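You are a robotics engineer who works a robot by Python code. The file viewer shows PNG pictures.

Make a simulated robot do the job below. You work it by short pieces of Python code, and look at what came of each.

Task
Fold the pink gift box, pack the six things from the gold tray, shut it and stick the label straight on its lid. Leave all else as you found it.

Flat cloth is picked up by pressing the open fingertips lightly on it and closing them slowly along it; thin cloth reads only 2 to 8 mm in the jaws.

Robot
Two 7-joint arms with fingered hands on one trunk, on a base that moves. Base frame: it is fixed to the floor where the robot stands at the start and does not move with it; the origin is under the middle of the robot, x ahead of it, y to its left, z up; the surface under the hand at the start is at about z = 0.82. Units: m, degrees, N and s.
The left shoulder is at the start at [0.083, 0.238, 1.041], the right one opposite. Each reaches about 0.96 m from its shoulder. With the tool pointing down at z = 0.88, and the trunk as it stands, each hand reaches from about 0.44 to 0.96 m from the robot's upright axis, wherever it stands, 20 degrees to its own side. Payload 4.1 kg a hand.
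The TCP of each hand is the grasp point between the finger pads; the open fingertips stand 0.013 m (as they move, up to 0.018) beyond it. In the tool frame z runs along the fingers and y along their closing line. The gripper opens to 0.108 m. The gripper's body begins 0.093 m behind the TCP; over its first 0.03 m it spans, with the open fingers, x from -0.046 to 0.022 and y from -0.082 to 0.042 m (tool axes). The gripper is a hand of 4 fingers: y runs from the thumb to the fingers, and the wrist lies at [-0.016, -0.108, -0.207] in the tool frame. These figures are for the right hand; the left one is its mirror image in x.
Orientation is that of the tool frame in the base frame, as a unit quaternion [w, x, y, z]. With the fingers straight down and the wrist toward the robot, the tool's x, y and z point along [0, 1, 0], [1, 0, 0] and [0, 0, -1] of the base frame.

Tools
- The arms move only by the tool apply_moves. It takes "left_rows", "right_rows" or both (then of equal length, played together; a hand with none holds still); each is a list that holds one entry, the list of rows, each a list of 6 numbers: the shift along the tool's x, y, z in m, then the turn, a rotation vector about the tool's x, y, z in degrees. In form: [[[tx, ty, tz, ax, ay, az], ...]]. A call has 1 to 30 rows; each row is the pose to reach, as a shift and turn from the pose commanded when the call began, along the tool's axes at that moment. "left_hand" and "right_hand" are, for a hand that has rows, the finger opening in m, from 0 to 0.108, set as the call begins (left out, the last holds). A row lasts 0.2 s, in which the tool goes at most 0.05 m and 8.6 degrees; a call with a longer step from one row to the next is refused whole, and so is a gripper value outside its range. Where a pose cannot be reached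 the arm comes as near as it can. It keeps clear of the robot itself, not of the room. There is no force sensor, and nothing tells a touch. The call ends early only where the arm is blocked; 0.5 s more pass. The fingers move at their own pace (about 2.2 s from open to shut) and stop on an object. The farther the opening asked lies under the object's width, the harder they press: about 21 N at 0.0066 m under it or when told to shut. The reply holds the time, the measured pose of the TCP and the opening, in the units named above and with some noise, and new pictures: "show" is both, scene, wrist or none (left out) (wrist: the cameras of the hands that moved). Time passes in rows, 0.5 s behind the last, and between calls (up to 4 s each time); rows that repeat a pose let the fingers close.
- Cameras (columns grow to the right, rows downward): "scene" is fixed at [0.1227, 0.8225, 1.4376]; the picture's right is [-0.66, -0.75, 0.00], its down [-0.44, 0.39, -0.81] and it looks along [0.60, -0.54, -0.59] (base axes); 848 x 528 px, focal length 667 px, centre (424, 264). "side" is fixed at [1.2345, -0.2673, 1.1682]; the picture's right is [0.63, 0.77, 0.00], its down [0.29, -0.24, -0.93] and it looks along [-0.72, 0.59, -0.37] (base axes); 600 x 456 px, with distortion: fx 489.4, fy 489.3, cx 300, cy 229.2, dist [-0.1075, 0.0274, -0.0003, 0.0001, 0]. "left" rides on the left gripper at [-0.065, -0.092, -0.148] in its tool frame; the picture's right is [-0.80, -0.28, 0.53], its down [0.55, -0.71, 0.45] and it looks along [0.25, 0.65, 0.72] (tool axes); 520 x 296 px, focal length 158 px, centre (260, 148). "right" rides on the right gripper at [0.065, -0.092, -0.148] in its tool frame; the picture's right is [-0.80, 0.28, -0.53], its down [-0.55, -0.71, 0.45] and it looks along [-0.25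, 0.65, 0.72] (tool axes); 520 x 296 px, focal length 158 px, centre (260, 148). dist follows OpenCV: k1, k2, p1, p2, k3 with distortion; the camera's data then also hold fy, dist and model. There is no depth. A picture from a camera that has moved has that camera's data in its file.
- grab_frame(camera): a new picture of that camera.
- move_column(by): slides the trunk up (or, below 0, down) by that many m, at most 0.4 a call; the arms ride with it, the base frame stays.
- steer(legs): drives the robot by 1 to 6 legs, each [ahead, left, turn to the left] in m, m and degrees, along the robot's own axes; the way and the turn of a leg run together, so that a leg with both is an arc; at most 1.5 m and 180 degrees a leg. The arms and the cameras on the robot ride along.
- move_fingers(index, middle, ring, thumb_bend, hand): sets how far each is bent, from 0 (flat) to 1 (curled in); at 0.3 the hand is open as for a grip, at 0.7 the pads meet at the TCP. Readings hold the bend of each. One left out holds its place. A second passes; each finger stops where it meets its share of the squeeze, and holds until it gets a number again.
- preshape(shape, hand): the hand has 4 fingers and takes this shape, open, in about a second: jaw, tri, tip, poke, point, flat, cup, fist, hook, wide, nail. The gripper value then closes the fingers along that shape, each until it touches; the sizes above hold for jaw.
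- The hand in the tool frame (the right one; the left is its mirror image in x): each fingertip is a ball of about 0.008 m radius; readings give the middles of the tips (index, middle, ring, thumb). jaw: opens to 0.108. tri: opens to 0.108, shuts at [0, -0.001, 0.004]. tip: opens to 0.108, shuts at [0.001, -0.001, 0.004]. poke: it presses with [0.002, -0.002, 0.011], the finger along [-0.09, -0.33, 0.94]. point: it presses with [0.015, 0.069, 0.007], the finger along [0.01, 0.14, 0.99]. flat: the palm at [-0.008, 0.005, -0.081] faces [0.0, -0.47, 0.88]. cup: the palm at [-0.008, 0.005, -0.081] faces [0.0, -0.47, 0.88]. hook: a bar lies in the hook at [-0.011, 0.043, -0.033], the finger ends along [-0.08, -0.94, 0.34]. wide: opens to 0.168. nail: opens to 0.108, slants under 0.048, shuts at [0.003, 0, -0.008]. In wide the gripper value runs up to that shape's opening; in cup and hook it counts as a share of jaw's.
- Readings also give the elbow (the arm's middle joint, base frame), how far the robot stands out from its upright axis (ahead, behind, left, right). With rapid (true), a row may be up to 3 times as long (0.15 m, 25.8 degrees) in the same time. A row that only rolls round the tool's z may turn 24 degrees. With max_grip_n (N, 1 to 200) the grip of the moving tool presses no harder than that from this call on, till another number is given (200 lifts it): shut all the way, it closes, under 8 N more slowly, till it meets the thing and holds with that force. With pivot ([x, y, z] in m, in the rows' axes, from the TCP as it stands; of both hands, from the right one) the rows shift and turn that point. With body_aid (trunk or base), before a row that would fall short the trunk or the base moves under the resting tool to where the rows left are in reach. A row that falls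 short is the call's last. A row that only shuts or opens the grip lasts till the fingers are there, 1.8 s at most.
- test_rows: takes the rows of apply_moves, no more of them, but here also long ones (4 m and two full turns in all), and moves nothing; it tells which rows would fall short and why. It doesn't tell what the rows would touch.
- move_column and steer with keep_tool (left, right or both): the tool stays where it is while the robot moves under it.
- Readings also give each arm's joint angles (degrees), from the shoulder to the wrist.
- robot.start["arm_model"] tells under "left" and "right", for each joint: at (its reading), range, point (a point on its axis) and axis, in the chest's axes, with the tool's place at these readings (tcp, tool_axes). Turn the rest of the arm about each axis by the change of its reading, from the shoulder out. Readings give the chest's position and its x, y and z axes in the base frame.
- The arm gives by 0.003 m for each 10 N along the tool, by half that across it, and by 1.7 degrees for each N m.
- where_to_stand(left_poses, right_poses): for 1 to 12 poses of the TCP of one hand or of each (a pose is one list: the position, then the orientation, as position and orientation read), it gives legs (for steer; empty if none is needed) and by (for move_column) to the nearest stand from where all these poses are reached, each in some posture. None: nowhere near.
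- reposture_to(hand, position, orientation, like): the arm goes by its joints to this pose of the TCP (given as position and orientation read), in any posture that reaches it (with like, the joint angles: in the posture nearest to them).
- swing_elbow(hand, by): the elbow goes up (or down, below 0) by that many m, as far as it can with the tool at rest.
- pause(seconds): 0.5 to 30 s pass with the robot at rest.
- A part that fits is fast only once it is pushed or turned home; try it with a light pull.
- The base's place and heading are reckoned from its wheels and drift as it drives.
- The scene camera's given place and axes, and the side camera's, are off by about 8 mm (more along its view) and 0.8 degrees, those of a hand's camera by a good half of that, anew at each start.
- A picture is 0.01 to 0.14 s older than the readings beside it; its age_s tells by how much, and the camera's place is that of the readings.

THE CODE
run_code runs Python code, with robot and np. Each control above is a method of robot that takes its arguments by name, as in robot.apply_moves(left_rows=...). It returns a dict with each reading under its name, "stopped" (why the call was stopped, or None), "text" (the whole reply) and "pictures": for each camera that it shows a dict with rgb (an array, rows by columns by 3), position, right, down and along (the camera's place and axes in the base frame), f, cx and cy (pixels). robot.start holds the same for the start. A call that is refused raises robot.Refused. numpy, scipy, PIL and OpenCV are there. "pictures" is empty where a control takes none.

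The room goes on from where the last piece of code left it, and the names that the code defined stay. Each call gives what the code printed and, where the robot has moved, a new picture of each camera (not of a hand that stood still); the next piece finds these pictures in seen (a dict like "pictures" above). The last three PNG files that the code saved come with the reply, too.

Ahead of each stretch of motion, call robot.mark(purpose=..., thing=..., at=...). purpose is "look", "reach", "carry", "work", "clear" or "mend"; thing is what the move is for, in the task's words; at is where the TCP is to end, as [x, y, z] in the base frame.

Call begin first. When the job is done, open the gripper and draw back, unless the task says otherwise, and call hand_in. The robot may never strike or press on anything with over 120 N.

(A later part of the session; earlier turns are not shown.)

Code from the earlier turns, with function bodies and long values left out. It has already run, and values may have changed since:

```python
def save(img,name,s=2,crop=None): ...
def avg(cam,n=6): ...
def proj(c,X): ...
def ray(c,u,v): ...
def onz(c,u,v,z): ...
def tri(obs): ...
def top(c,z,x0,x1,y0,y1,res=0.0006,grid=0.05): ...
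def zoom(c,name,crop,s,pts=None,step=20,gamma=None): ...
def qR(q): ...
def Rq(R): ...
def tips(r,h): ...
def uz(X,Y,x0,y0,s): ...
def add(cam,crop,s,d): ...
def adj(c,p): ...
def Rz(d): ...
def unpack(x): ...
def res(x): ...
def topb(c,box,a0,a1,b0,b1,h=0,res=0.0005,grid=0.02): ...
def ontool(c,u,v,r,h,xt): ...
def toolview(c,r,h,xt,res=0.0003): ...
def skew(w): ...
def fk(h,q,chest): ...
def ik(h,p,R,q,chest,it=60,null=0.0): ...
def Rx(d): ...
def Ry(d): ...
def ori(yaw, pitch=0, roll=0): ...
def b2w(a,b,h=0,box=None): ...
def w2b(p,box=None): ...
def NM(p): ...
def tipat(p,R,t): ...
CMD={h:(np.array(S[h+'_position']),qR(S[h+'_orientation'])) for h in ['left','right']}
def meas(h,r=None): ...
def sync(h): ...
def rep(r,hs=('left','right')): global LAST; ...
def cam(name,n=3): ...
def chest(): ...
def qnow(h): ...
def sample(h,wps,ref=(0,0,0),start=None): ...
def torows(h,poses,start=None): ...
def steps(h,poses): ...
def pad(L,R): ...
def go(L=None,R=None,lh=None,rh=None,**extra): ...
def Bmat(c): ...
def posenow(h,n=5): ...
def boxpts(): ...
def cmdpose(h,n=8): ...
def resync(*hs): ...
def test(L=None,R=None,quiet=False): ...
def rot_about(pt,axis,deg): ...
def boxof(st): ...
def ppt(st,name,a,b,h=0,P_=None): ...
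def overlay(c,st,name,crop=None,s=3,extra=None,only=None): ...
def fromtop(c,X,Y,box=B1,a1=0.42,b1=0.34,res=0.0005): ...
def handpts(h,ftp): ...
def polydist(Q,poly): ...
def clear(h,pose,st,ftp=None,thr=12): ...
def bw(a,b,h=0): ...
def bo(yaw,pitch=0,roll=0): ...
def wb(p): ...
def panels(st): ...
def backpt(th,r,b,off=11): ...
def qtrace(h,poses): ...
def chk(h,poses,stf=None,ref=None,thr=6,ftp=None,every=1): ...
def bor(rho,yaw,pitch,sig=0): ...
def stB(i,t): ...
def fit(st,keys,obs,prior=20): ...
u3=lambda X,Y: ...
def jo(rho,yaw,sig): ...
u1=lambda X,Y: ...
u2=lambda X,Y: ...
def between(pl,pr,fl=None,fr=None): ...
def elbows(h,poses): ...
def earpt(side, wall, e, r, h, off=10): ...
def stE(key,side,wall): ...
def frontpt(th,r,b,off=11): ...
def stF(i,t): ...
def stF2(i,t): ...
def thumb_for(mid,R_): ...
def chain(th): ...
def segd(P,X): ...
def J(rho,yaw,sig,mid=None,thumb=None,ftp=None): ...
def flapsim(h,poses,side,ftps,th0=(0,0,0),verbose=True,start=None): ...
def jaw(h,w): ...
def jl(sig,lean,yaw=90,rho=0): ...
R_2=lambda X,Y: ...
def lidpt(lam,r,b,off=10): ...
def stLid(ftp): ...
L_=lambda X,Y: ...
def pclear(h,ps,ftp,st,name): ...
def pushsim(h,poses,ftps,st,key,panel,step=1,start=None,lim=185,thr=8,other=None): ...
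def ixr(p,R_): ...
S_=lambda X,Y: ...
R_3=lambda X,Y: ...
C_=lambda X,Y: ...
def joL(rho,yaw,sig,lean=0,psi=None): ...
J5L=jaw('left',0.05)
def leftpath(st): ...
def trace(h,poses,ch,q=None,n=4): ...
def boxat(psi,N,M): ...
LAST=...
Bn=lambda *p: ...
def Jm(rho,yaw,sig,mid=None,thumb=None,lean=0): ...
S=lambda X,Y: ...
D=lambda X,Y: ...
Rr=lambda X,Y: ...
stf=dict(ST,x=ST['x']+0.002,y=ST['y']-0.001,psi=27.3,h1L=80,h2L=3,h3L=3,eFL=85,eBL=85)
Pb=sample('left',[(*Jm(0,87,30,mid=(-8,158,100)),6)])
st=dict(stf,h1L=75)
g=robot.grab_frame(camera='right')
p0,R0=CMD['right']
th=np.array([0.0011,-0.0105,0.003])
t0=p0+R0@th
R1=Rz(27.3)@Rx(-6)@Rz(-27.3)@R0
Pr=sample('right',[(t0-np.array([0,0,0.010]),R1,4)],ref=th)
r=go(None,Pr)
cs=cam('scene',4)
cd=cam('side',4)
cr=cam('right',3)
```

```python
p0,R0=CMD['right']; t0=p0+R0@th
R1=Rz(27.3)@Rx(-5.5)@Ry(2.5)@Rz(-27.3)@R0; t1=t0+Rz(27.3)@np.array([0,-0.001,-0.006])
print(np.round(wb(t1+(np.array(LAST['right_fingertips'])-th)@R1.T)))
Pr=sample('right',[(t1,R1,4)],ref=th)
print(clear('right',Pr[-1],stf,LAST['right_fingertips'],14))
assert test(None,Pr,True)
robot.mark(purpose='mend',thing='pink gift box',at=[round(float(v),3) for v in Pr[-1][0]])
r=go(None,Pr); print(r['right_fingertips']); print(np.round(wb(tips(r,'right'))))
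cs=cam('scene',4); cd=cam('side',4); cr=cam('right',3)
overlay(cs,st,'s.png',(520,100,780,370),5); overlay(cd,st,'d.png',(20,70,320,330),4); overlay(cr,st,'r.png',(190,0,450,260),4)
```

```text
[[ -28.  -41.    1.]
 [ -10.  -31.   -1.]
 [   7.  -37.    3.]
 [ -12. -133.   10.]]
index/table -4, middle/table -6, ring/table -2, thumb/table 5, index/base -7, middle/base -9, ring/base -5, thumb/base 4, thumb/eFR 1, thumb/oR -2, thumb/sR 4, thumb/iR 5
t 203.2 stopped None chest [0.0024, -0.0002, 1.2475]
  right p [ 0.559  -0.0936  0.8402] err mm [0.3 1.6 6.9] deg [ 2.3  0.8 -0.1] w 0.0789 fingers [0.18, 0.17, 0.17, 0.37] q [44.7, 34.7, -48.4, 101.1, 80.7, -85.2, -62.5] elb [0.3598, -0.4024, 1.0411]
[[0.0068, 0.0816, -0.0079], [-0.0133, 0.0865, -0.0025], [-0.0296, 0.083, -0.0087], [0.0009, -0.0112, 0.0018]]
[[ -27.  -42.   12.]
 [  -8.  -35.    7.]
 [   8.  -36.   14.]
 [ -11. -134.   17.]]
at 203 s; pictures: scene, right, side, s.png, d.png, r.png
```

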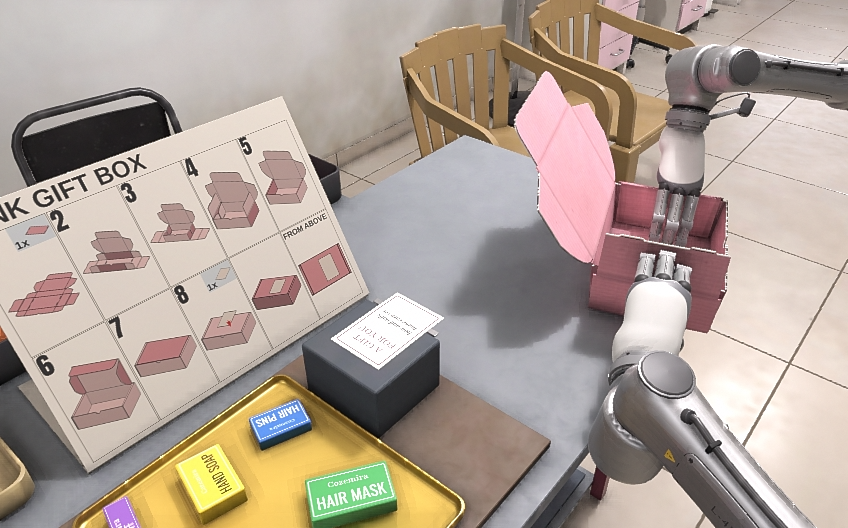

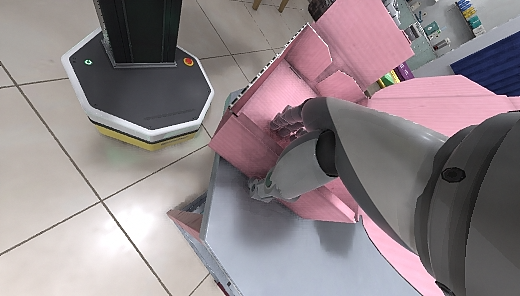

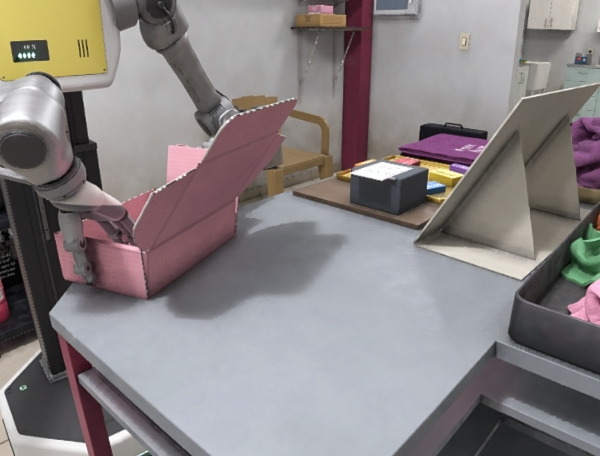

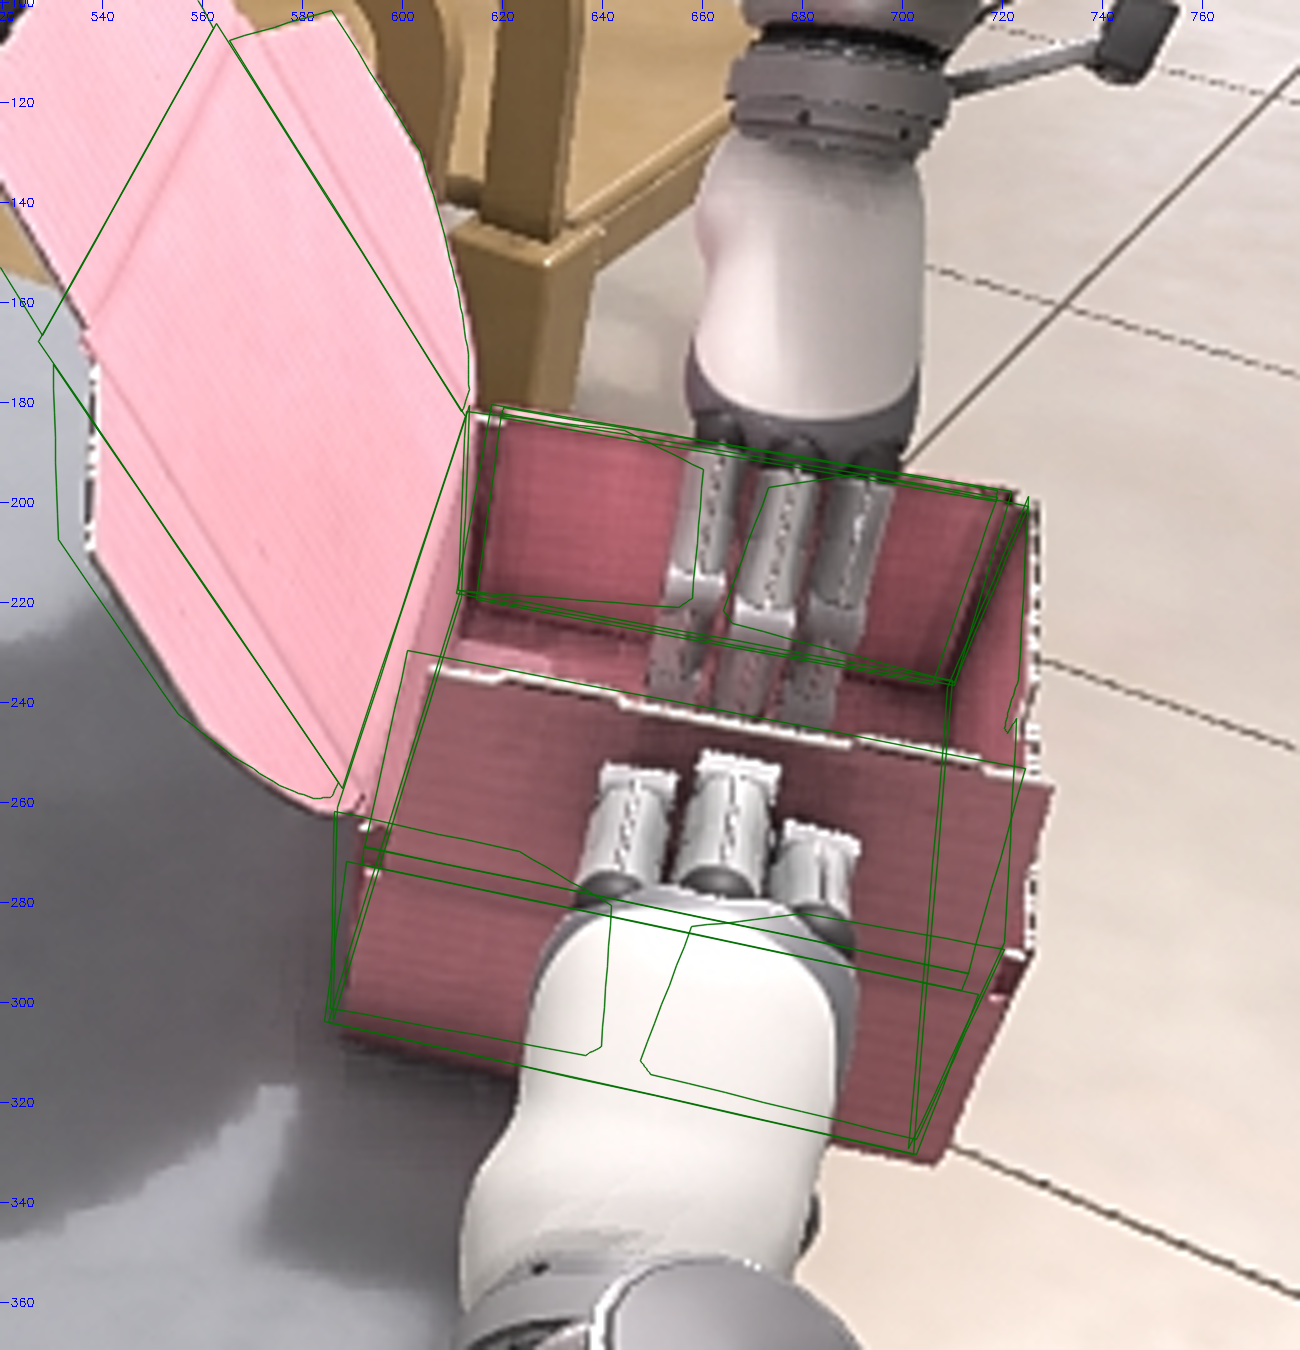

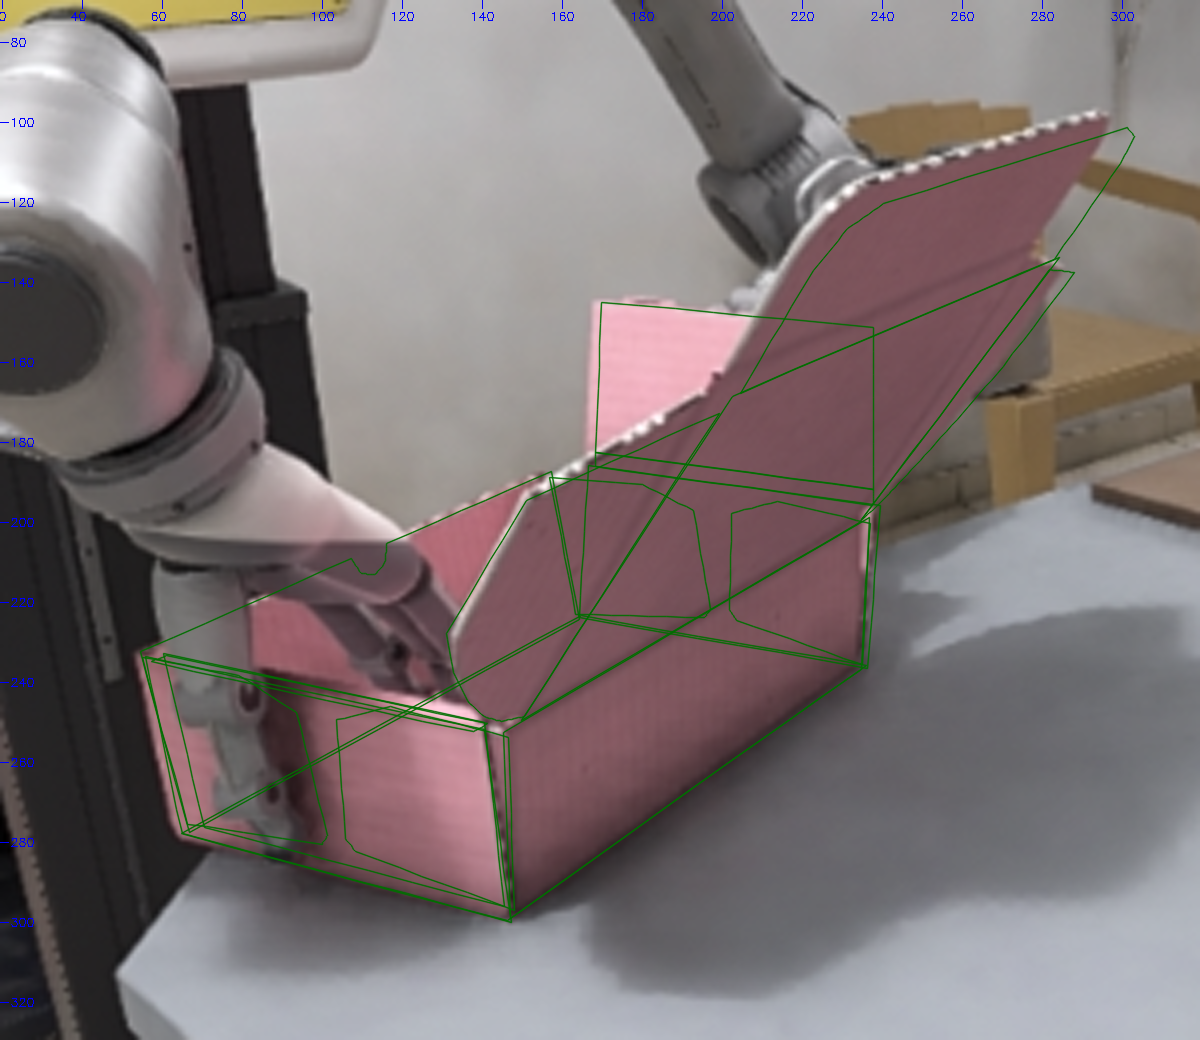

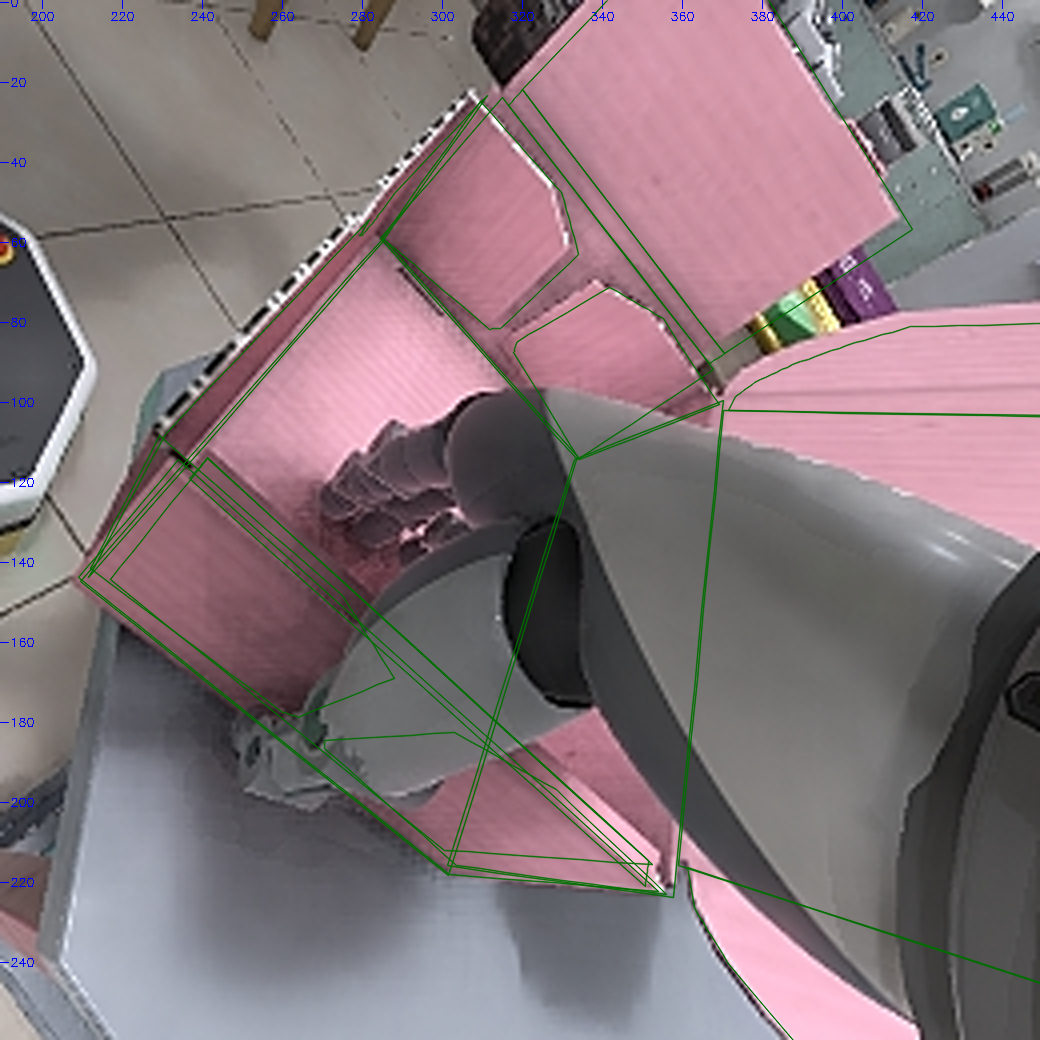

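```python
S=lambda X,Y:np.array(uz(X,Y,520,100,5)); D=lambda X,Y:np.array(uz(X,Y,20,70,4)); Rr=lambda X,Y:np.array(uz(X,Y,190,0,4))
obs=[(cs,'iL',73,274,S(430,667)),(cs,'iL',-73,274,S(1054,790)),(cs,'oL',80,123,S(343,1031)),(cs,'oL',-80,123,S(936,1164)),(cs,'oL',80,196,S(366,873)),(cs,'oL',-80,196,S(1008,998)),(cs,'dL',276.7,175.6,S(88,550)),(cs,'F',-152.6,120,S(1030,956)),(cs,'B',152,120,S(362,826)),(cs,'F',-152.6,-120,S(1035,503)),
(cd,'iL',-73,274,D(593,301)),(cd,'oR',80,-123,D(511,918)),(cd,'oR',-80,-123,D(181,840)),(cd,'dL',276.7,175.6,D(1060,272)),(cd,'dR',276.7,-175.6,D(527,492)),(cd,'B',79,120,D(859,665)),
(cr,'F',-152.6,120,Rr(471,92)),(cr,'oR',-80,-123,Rr(74,582)),(cr,'iL',73,274,Rr(898,213))]
st=dict(stf,h1L=72,h2L=2,h3L=2)
st=fit(st,['x','y','psi','F','B','lid','dL','dR','h1L','h2L'],obs)
ST=dict(st); BOX=boxof(ST)
overlay(cs,st,'s.png',(520,100,780,370),4); overlay(cr,st,'r.png',(190,0,450,260),4)
print(np.round(wb(tips(LAST,'left'))),np.round(wb(tips(LAST,'right'))))
W2=[(*Jm(0,88,30,mid=(-3,132,110)),3),(*Jm(0,89,34,thumb=(-10,139,52)),3),(*Jm(0,90,60,thumb=(-10,137,52)),5),(*Jm(0,90,80,thumb=(-10,136,44)),4)]
P2=sample('left',W2)
ths=flapsim('left',P2,1,J5L,th0=(72,2,2))
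print([between(p,CMD['right'],J5L) for p in P2]); print(test(P2)); print(np.round(qtrace('left',P2)).astype(int)[::2])
```

```text
{'x': 0.5136, 'y': 0.0195, 'psi': 28.439, 'F': 83.8244, 'B': 84.9321, 'lid': -33.1675, 'dL': 4.4715, 'dR': 10.4039, 'h1L': 74.7153, 'h2L': 1.4639} res [-0.4  0.8 -0.3 -1.1 -0.1  0.   0.4 -1.2  0.2 -0.2 -1.   0.2 -0.1  0.7  0.2 -1.9  0.3 -1.6 -0.2 -1.3  0.5 -0.1  0.8 -0.1 -0.4 -1.6  0.  -0.9  0.1
 -0.1 -1.5 -0.   1.2 -2.4  0.3 -1.4  0.4 -0.4]
[[-19. 159.  99.]
 [ -2. 160. 100.]
 [ 18. 163. 103.]
 [ -8. 194.  43.]] [[ -27.  -40.   12.]
 [  -7.  -34.    7.]
 [   9.  -36.   14.]
 [ -14. -132.   17.]]
0 th [61 32 27] mid [ -2 150 105] thumb [-10 184  49] past tip 39 index/iL 0, middle/iL 1
1 th [53 41 37] mid [ -2 141 109] thumb [-11 175  53] past tip 24 thumb/oL 0, thumb/sL 0, index/iL 0, middle/iL 1
2 th [60 39 35] mid [ -3 132 110] thumb [-11 166  54] past tip 26 thumb/oL 0, thumb/sL 1, index/iL 0, middle/iL 1
3 th [68 39 34] mid [ -3 121 109] thumb [-11 156  54] past tip 30 thumb/oL 0, thumb/sL 4, index/iL 0, middle/iL 1
4 th [77 37 32] mid [ -2 109 107] thumb [-11 146  53] past tip 34 thumb/oL 0, index/iL 0, middle/iL 1
5 th [84 35 30] mid [ -2 101 105] thumb [-10 139  52] past tip 36 thumb/eFL 3, thumb/oL 0, index/iL 1, middle/iL 0, ring/iL 5
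6 th [85 38 33] mid [ -2  95 102] thumb [-10 138  52] past tip 36 thumb/eFL 2, thumb/oL 0, index/iL 1, middle/iL 0, ring/iL 5
7 th [86 42 36] mid [-2 90 98] thumb [-10 137  52] past tip 35 thumb/eFL 1, thumb/oL 0, index/iL 1, middle/iL 0, ring/iL 5
8 th [86 45 40] mid [-2 86 94] thumb [-10 137  52] past tip 34 thumb/eFL 1, thumb/oL 0, index/iL 1, middle/iL 0, ring/iL 4
9 th [86 49 43] mid [-3 83 89] thumb [-10 137  52] past tip 32 thumb/eFL 1, thumb/oL 0, index/iL 1, middle/iL 0, ring/iL 4
10 th [86 52 47] mid [-3 79 83] thumb [-10 137  52] past tip 30 thumb/eFL 1, thumb/oL 0, index/iL 1, middle/iL 0, ring/iL 4
11 th [86 55 50] mid [-3 77 77] thumb [-10 137  51] past tip 28 thumb/eFL 1, thumb/oL 0, index/iL 1, middle/iL 0, ring/iL 4
12 th [86 59 54] mid [-3 74 70] thumb [-10 137  49] past tip 26 thumb/eFL 0, thumb/oL 0, index/iL 1, middle/iL 0, ring/iL 4
13 th [86 62 58] mid [-3 72 62] thumb [-10 136  47] past tip 23 thumb/eFL 0, thumb/oL 0, index/iL 1, middle/iL 0, ring/iL 4
14 th [86 66 62] mid [-3 71 54] thumb [-10 136  44] past tip 20 thumb/eFL 0, thumb/oL 0, index/iL 1, middle/iL 0, ring/iL 4
[181, 174, 165, 155, 143, 135, 128, 122, 117, 112, 108, 103, 100, 96, 91]
left 15 [0.011 5.204]
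every row is in reach
True
[[-17  34  -3 124 122 -44 -81   0]
 [-16  34  -6 126 119 -40 -79   0]
 [-12  37 -11 127 112 -35 -73   0]
 [ -8  44 -20 131  98 -26 -58   0]
 [ -4  46 -27 134  69 -29 -30   0]
 [  0  43 -28 136  55 -43 -17   0]
 [  5  41 -31 137  48 -55  -8   0]
 [ 11  40 -35 136  44 -66  -2   0]]
at 203 s; pictures: scene, side, s.png, r.png
```

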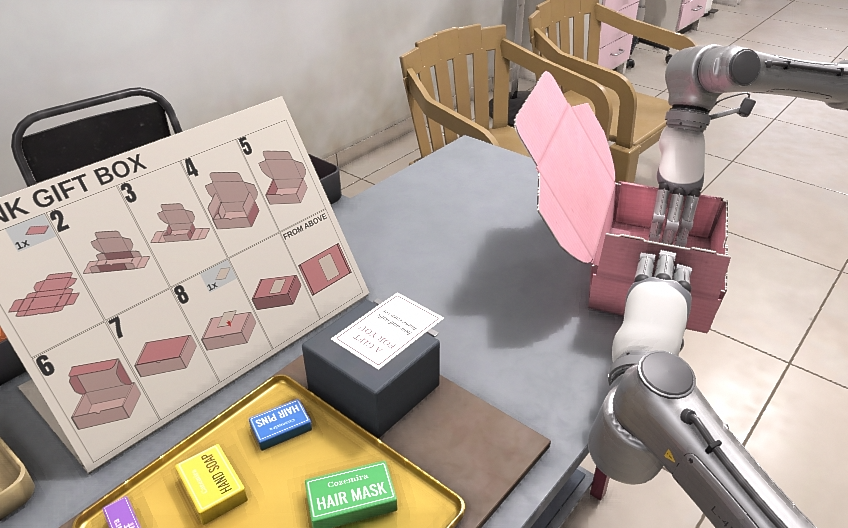

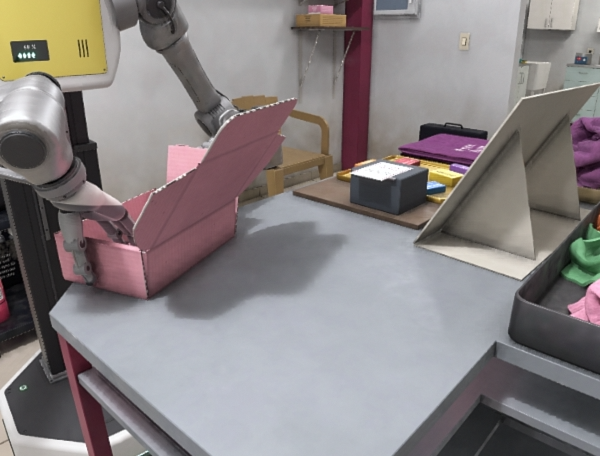

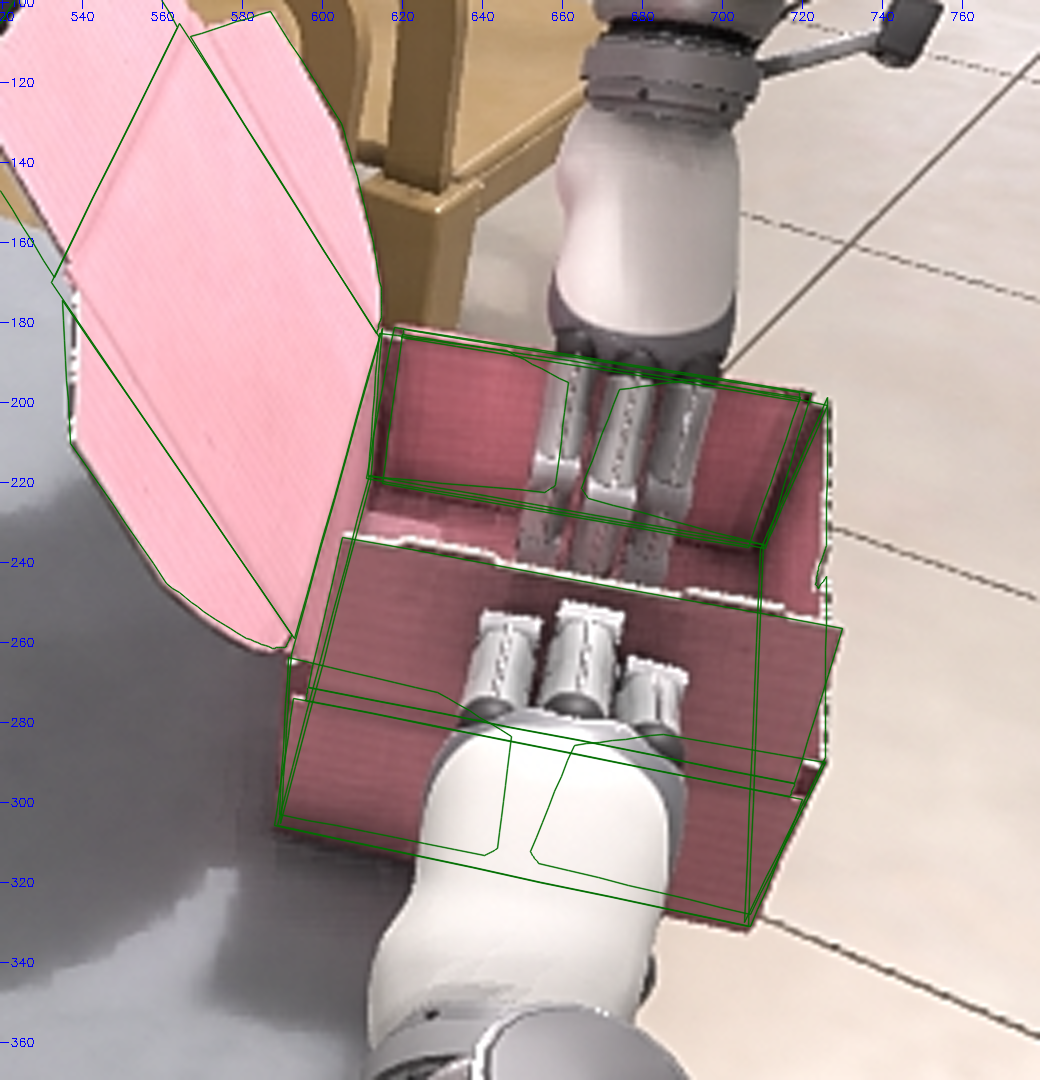

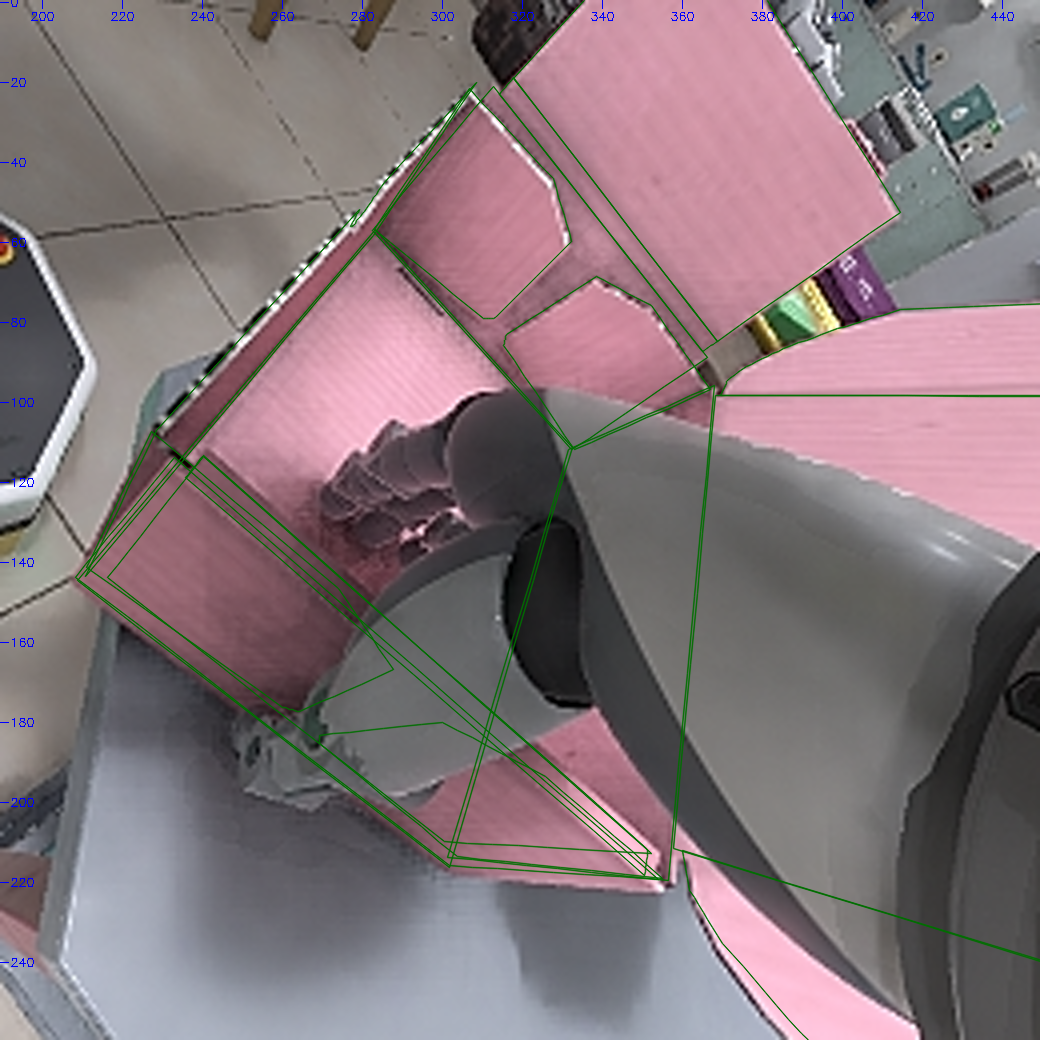

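```python
robot.mark(purpose='work',thing='left side wall of the pink gift box',at=[round(float(v),3) for v in P2[9][0]])
r=go(P2[:10]); rep(r,('right',))
st=dict(ST,h1L=88,h2L=47,h3L=42,eFL=90,eBL=90)
cs=cam('scene',4); cd=cam('side',4); cl=cam('left',3); cr=cam('right',3)
overlay(cs,st,'s.png',(560,170,760,370),5); overlay(cl,st,'l.png',(150,60,430,296),4); overlay(cr,st,'r.png',(240,0,420,160),6)
print(np.round(wb(tips(r,'left'))))
```

```text
t 205.7 stopped None chest [0.0031, 0.002, 1.2476]
  left p [0.4493 0.1121 0.8964] err mm [ 0.   0.4 -0.2] deg [-0.1 -0.   0. ] w 0.0511 jaw [0.52, 0.5, 0.51, 0.5] q [-2.4, 44.0, -27.1, 136.1, 59.8, -35.8, -21.5] elb [0.0852, 0.4926, 0.96]
t 205.7 stopped None chest [0.0031, 0.002, 1.2476]
  right p [ 0.5587 -0.0932  0.84  ] err mm [-0.   2.   6.7] deg [2.2 1.  0. ] w 0.0794 fingers [0.18, 0.17, 0.17, 0.36] q [44.7, 34.7, -48.3, 101.2, 80.8, -85.3, -62.4] elb [0.3598, -0.3994, 1.042]
[[-22.  83.  89.]
 [ -2.  82.  89.]
 [ 16.  85.  93.]
 [ -9. 138.  52.]]
at 206 s; pictures: scene, left, side, s.png, l.png, r.png
```

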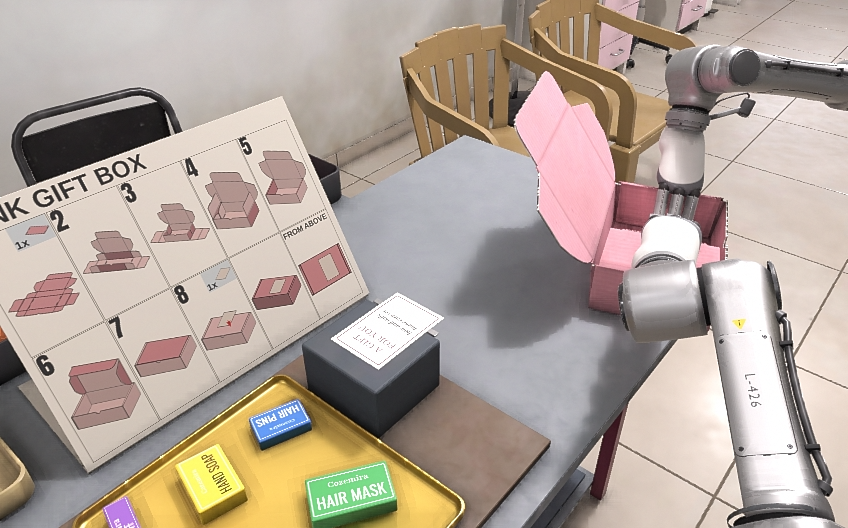

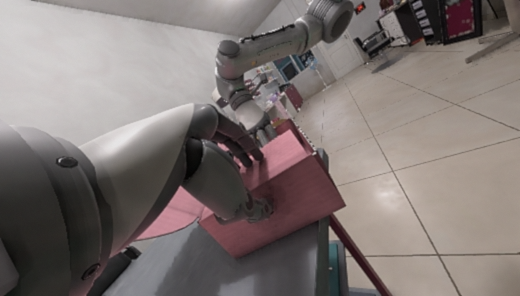

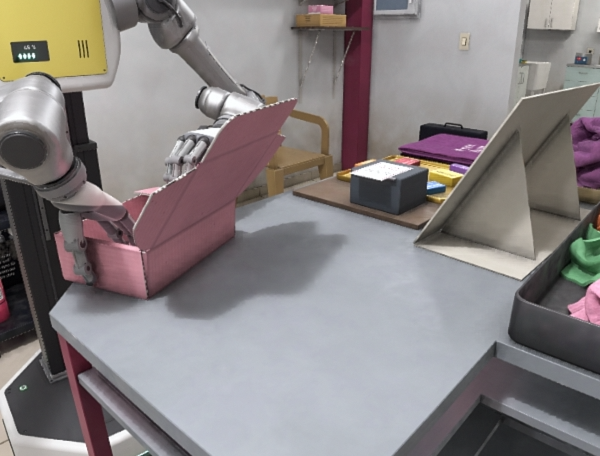

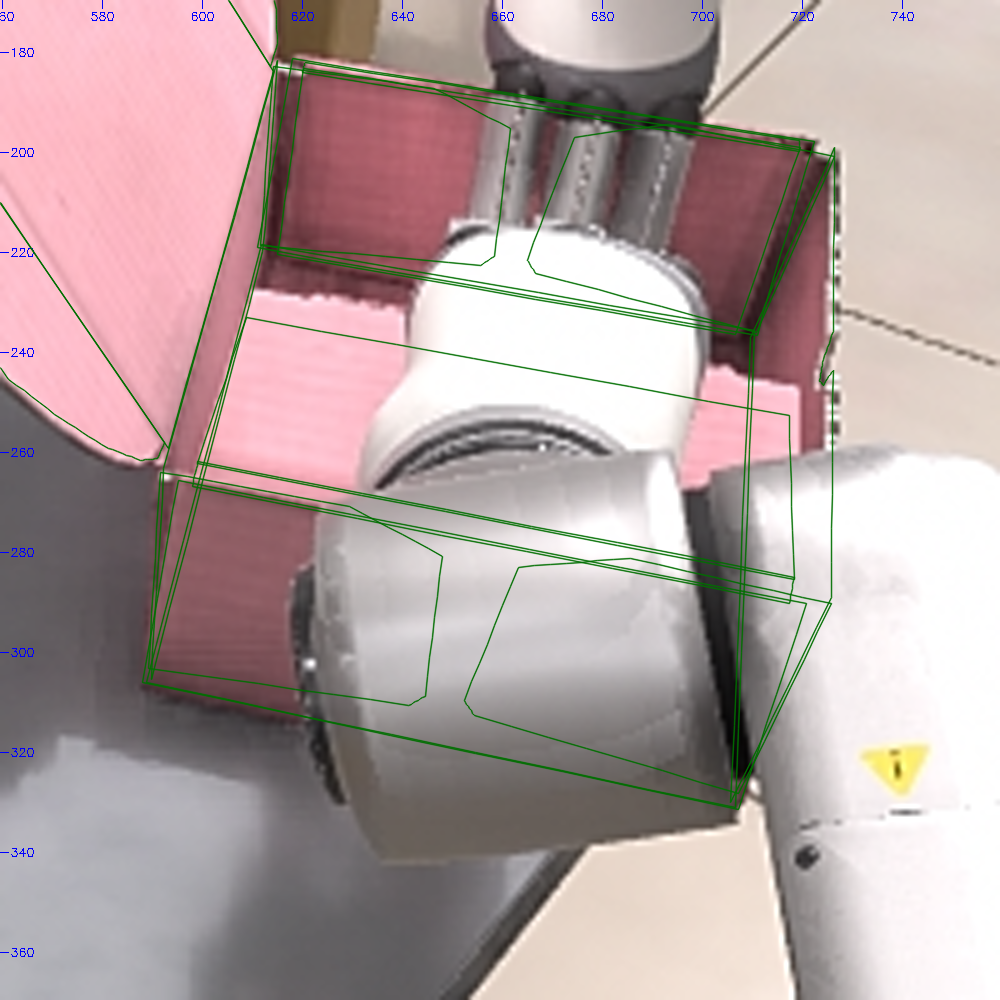

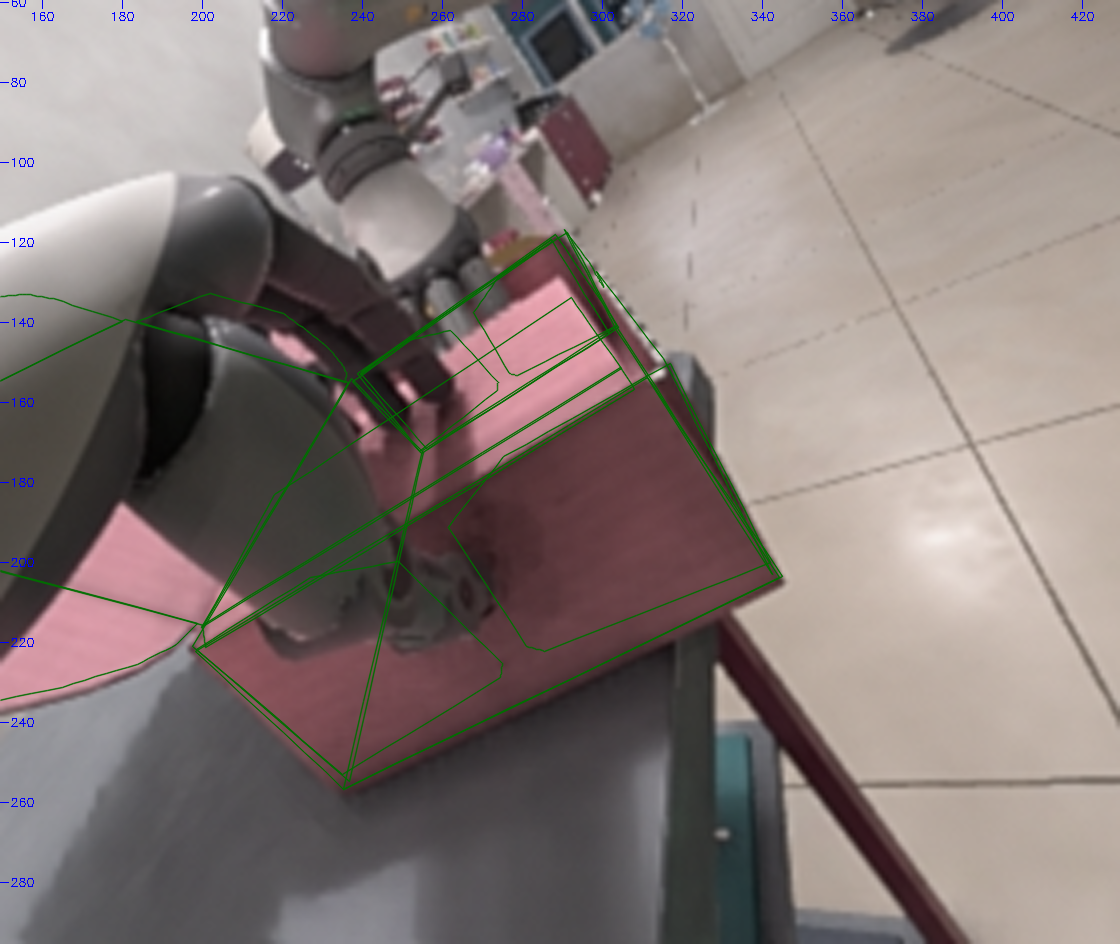

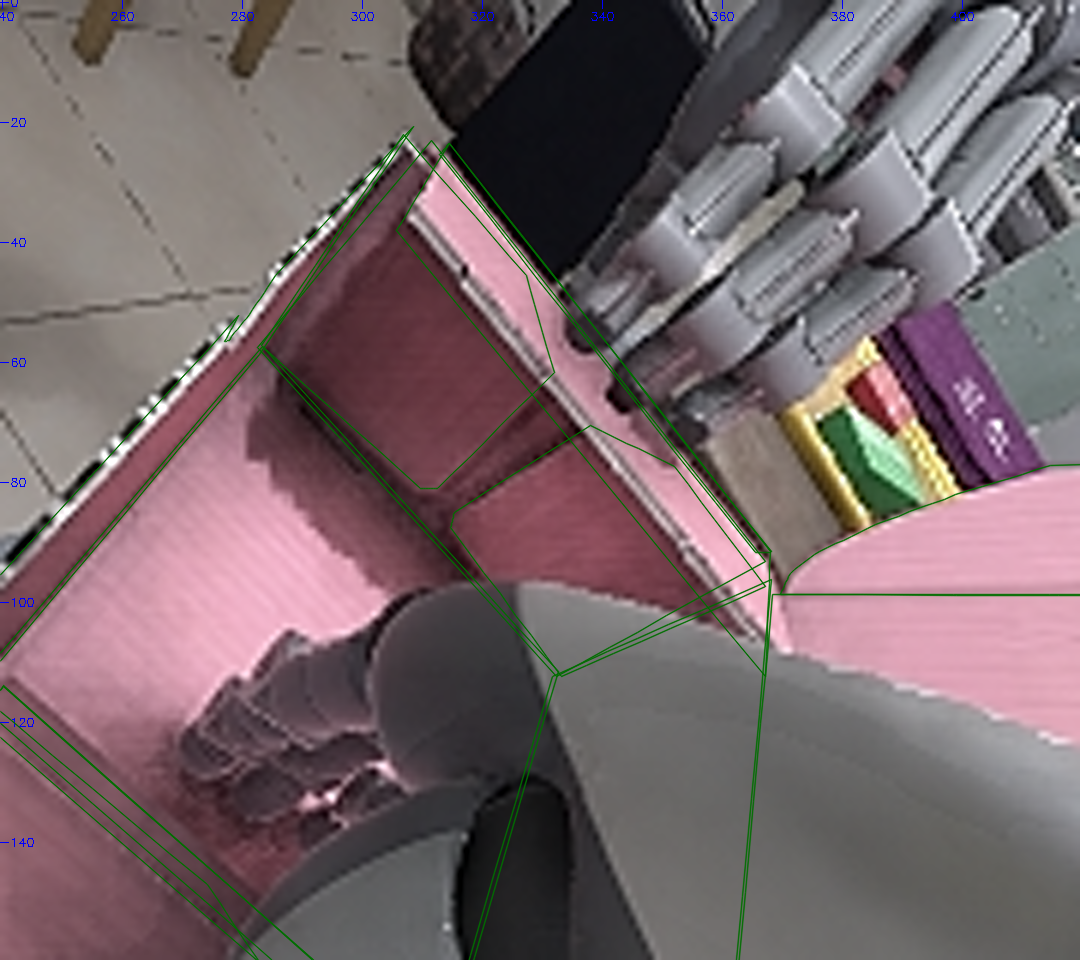

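```python
J44=jaw('left',0.044)
R_=joL(0,90,88,0,ST['psi'])
W3=[(*Jm(0,90,62,thumb=(-10,137,52)),2),(*Jm(0,90,78,thumb=(-10,136,44)),3),(bw(-10,135,35)-R_@J44[3],R_,3)]
P3=sample('left',W3)
for i,ps in enumerate(P3): print(i,np.round(wb(ps[0]+J44@ps[1].T))[[1,3]].tolist(),clear('left',ps,dict(ST,h1L=88,h2L=70,h3L=65),J44,20))
assert test(P3,None,True)
robot.mark(purpose='work',thing='left side wall of the pink gift box',at=[round(float(v),3) for v in P3[-1][0]])
r=go(P3,lh=0.044); rep(r,('right',))
st=dict(ST,h1L=88,h2L=72,h3L=68,eFL=90,eBL=90)
cs=cam('scene',4); cl=cam('left',3); cr=cam('right',3)
overlay(cs,st,'s.png',(560,170,760,370),5); overlay(cl,st,'l.png',(150,60,430,296),4); overlay(cr,st,'r.png',(240,0,420,160),6)
print(np.round(wb(tips(r,'left'))))
```

```text
0 [[-3.0, 83.0, 84.0], [-10.0, 135.0, 54.0]] thumb/eFL -1, thumb/eBL 11, thumb/oL 0, thumb/sL 9, thumb/iL 16
1 [[-3.0, 81.0, 80.0], [-10.0, 134.0, 53.0]] thumb/eFL -2, thumb/eBL 11, thumb/oL 0, thumb/sL 9, thumb/iL 16
2 [[-3.0, 78.0, 73.0], [-10.0, 134.0, 52.0]] thumb/eFL -2, thumb/eBL 11, thumb/oL 0, thumb/sL 9, index/iL 17, middle/iL 17, ring/iL 19, thumb/iL 15
3 [[-3.0, 76.0, 64.0], [-10.0, 133.0, 48.0]] thumb/eFL -3, thumb/eBL 10, thumb/oL -1, thumb/sL 8, index/iL 12, middle/iL 12, ring/iL 15, thumb/iL 15
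4 [[-3.0, 74.0, 55.0], [-10.0, 133.0, 45.0]] thumb/eFL -3, thumb/eBL 10, thumb/oL -1, thumb/sL 8, index/iL 7, middle/iL 7, ring/iL 9, thumb/iL 15
5 [[-3.0, 74.0, 49.0], [-10.0, 134.0, 41.0]] thumb/eFL -2, thumb/eBL 10, thumb/oL 0, thumb/sL 8, index/iL 2, middle/iL 2, ring/iL 5, thumb/iL 15
6 [[-3.0, 75.0, 42.0], [-10.0, 134.0, 38.0]] thumb/eFL -2, thumb/eBL 10, thumb/oL 0, thumb/sL 8, index/iL -3, middle/iL -3, ring/iL 0, thumb/iL 15
7 [[-2.0, 75.0, 35.0], [-10.0, 135.0, 35.0]] thumb/eFL -1, thumb/eBL 10, thumb/oL 1, thumb/sL 8, index/iL -8, middle/iL -8, ring/iL -5, thumb/iL 14
t 208.2 stopped None chest [0.0035, 0.0016, 1.2476]
  left p [0.4543 0.1054 0.8639] err mm [ 1.6 -0.9  2. ] deg [-0.   0.   0.2] w 0.041 jaw [0.55, 0.54, 0.58, 0.56] q [15.4, 38.9, -39.1, 135.0, 41.9, -74.1, 2.8] elb [0.1955, 0.4598, 0.9585]
t 208.2 stopped None chest [0.0035, 0.0016, 1.2476]
  right p [ 0.5588 -0.0939  0.8399] err mm [0.1 1.3 6.6] deg [2.2 0.9 0. ] w 0.0788 fingers [0.18, 0.17, 0.17, 0.36] q [44.7, 34.7, -48.3, 101.4, 80.7, -85.3, -62.3] elb [0.3598, -0.3994, 1.042]
[[-20.  76.  38.]
 [ -1.  74.  37.]
 [ 17.  79.  42.]
 [ -9. 132.  37.]]
at 208 s; pictures: scene, left, side, s.png, l.png, r.png
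```

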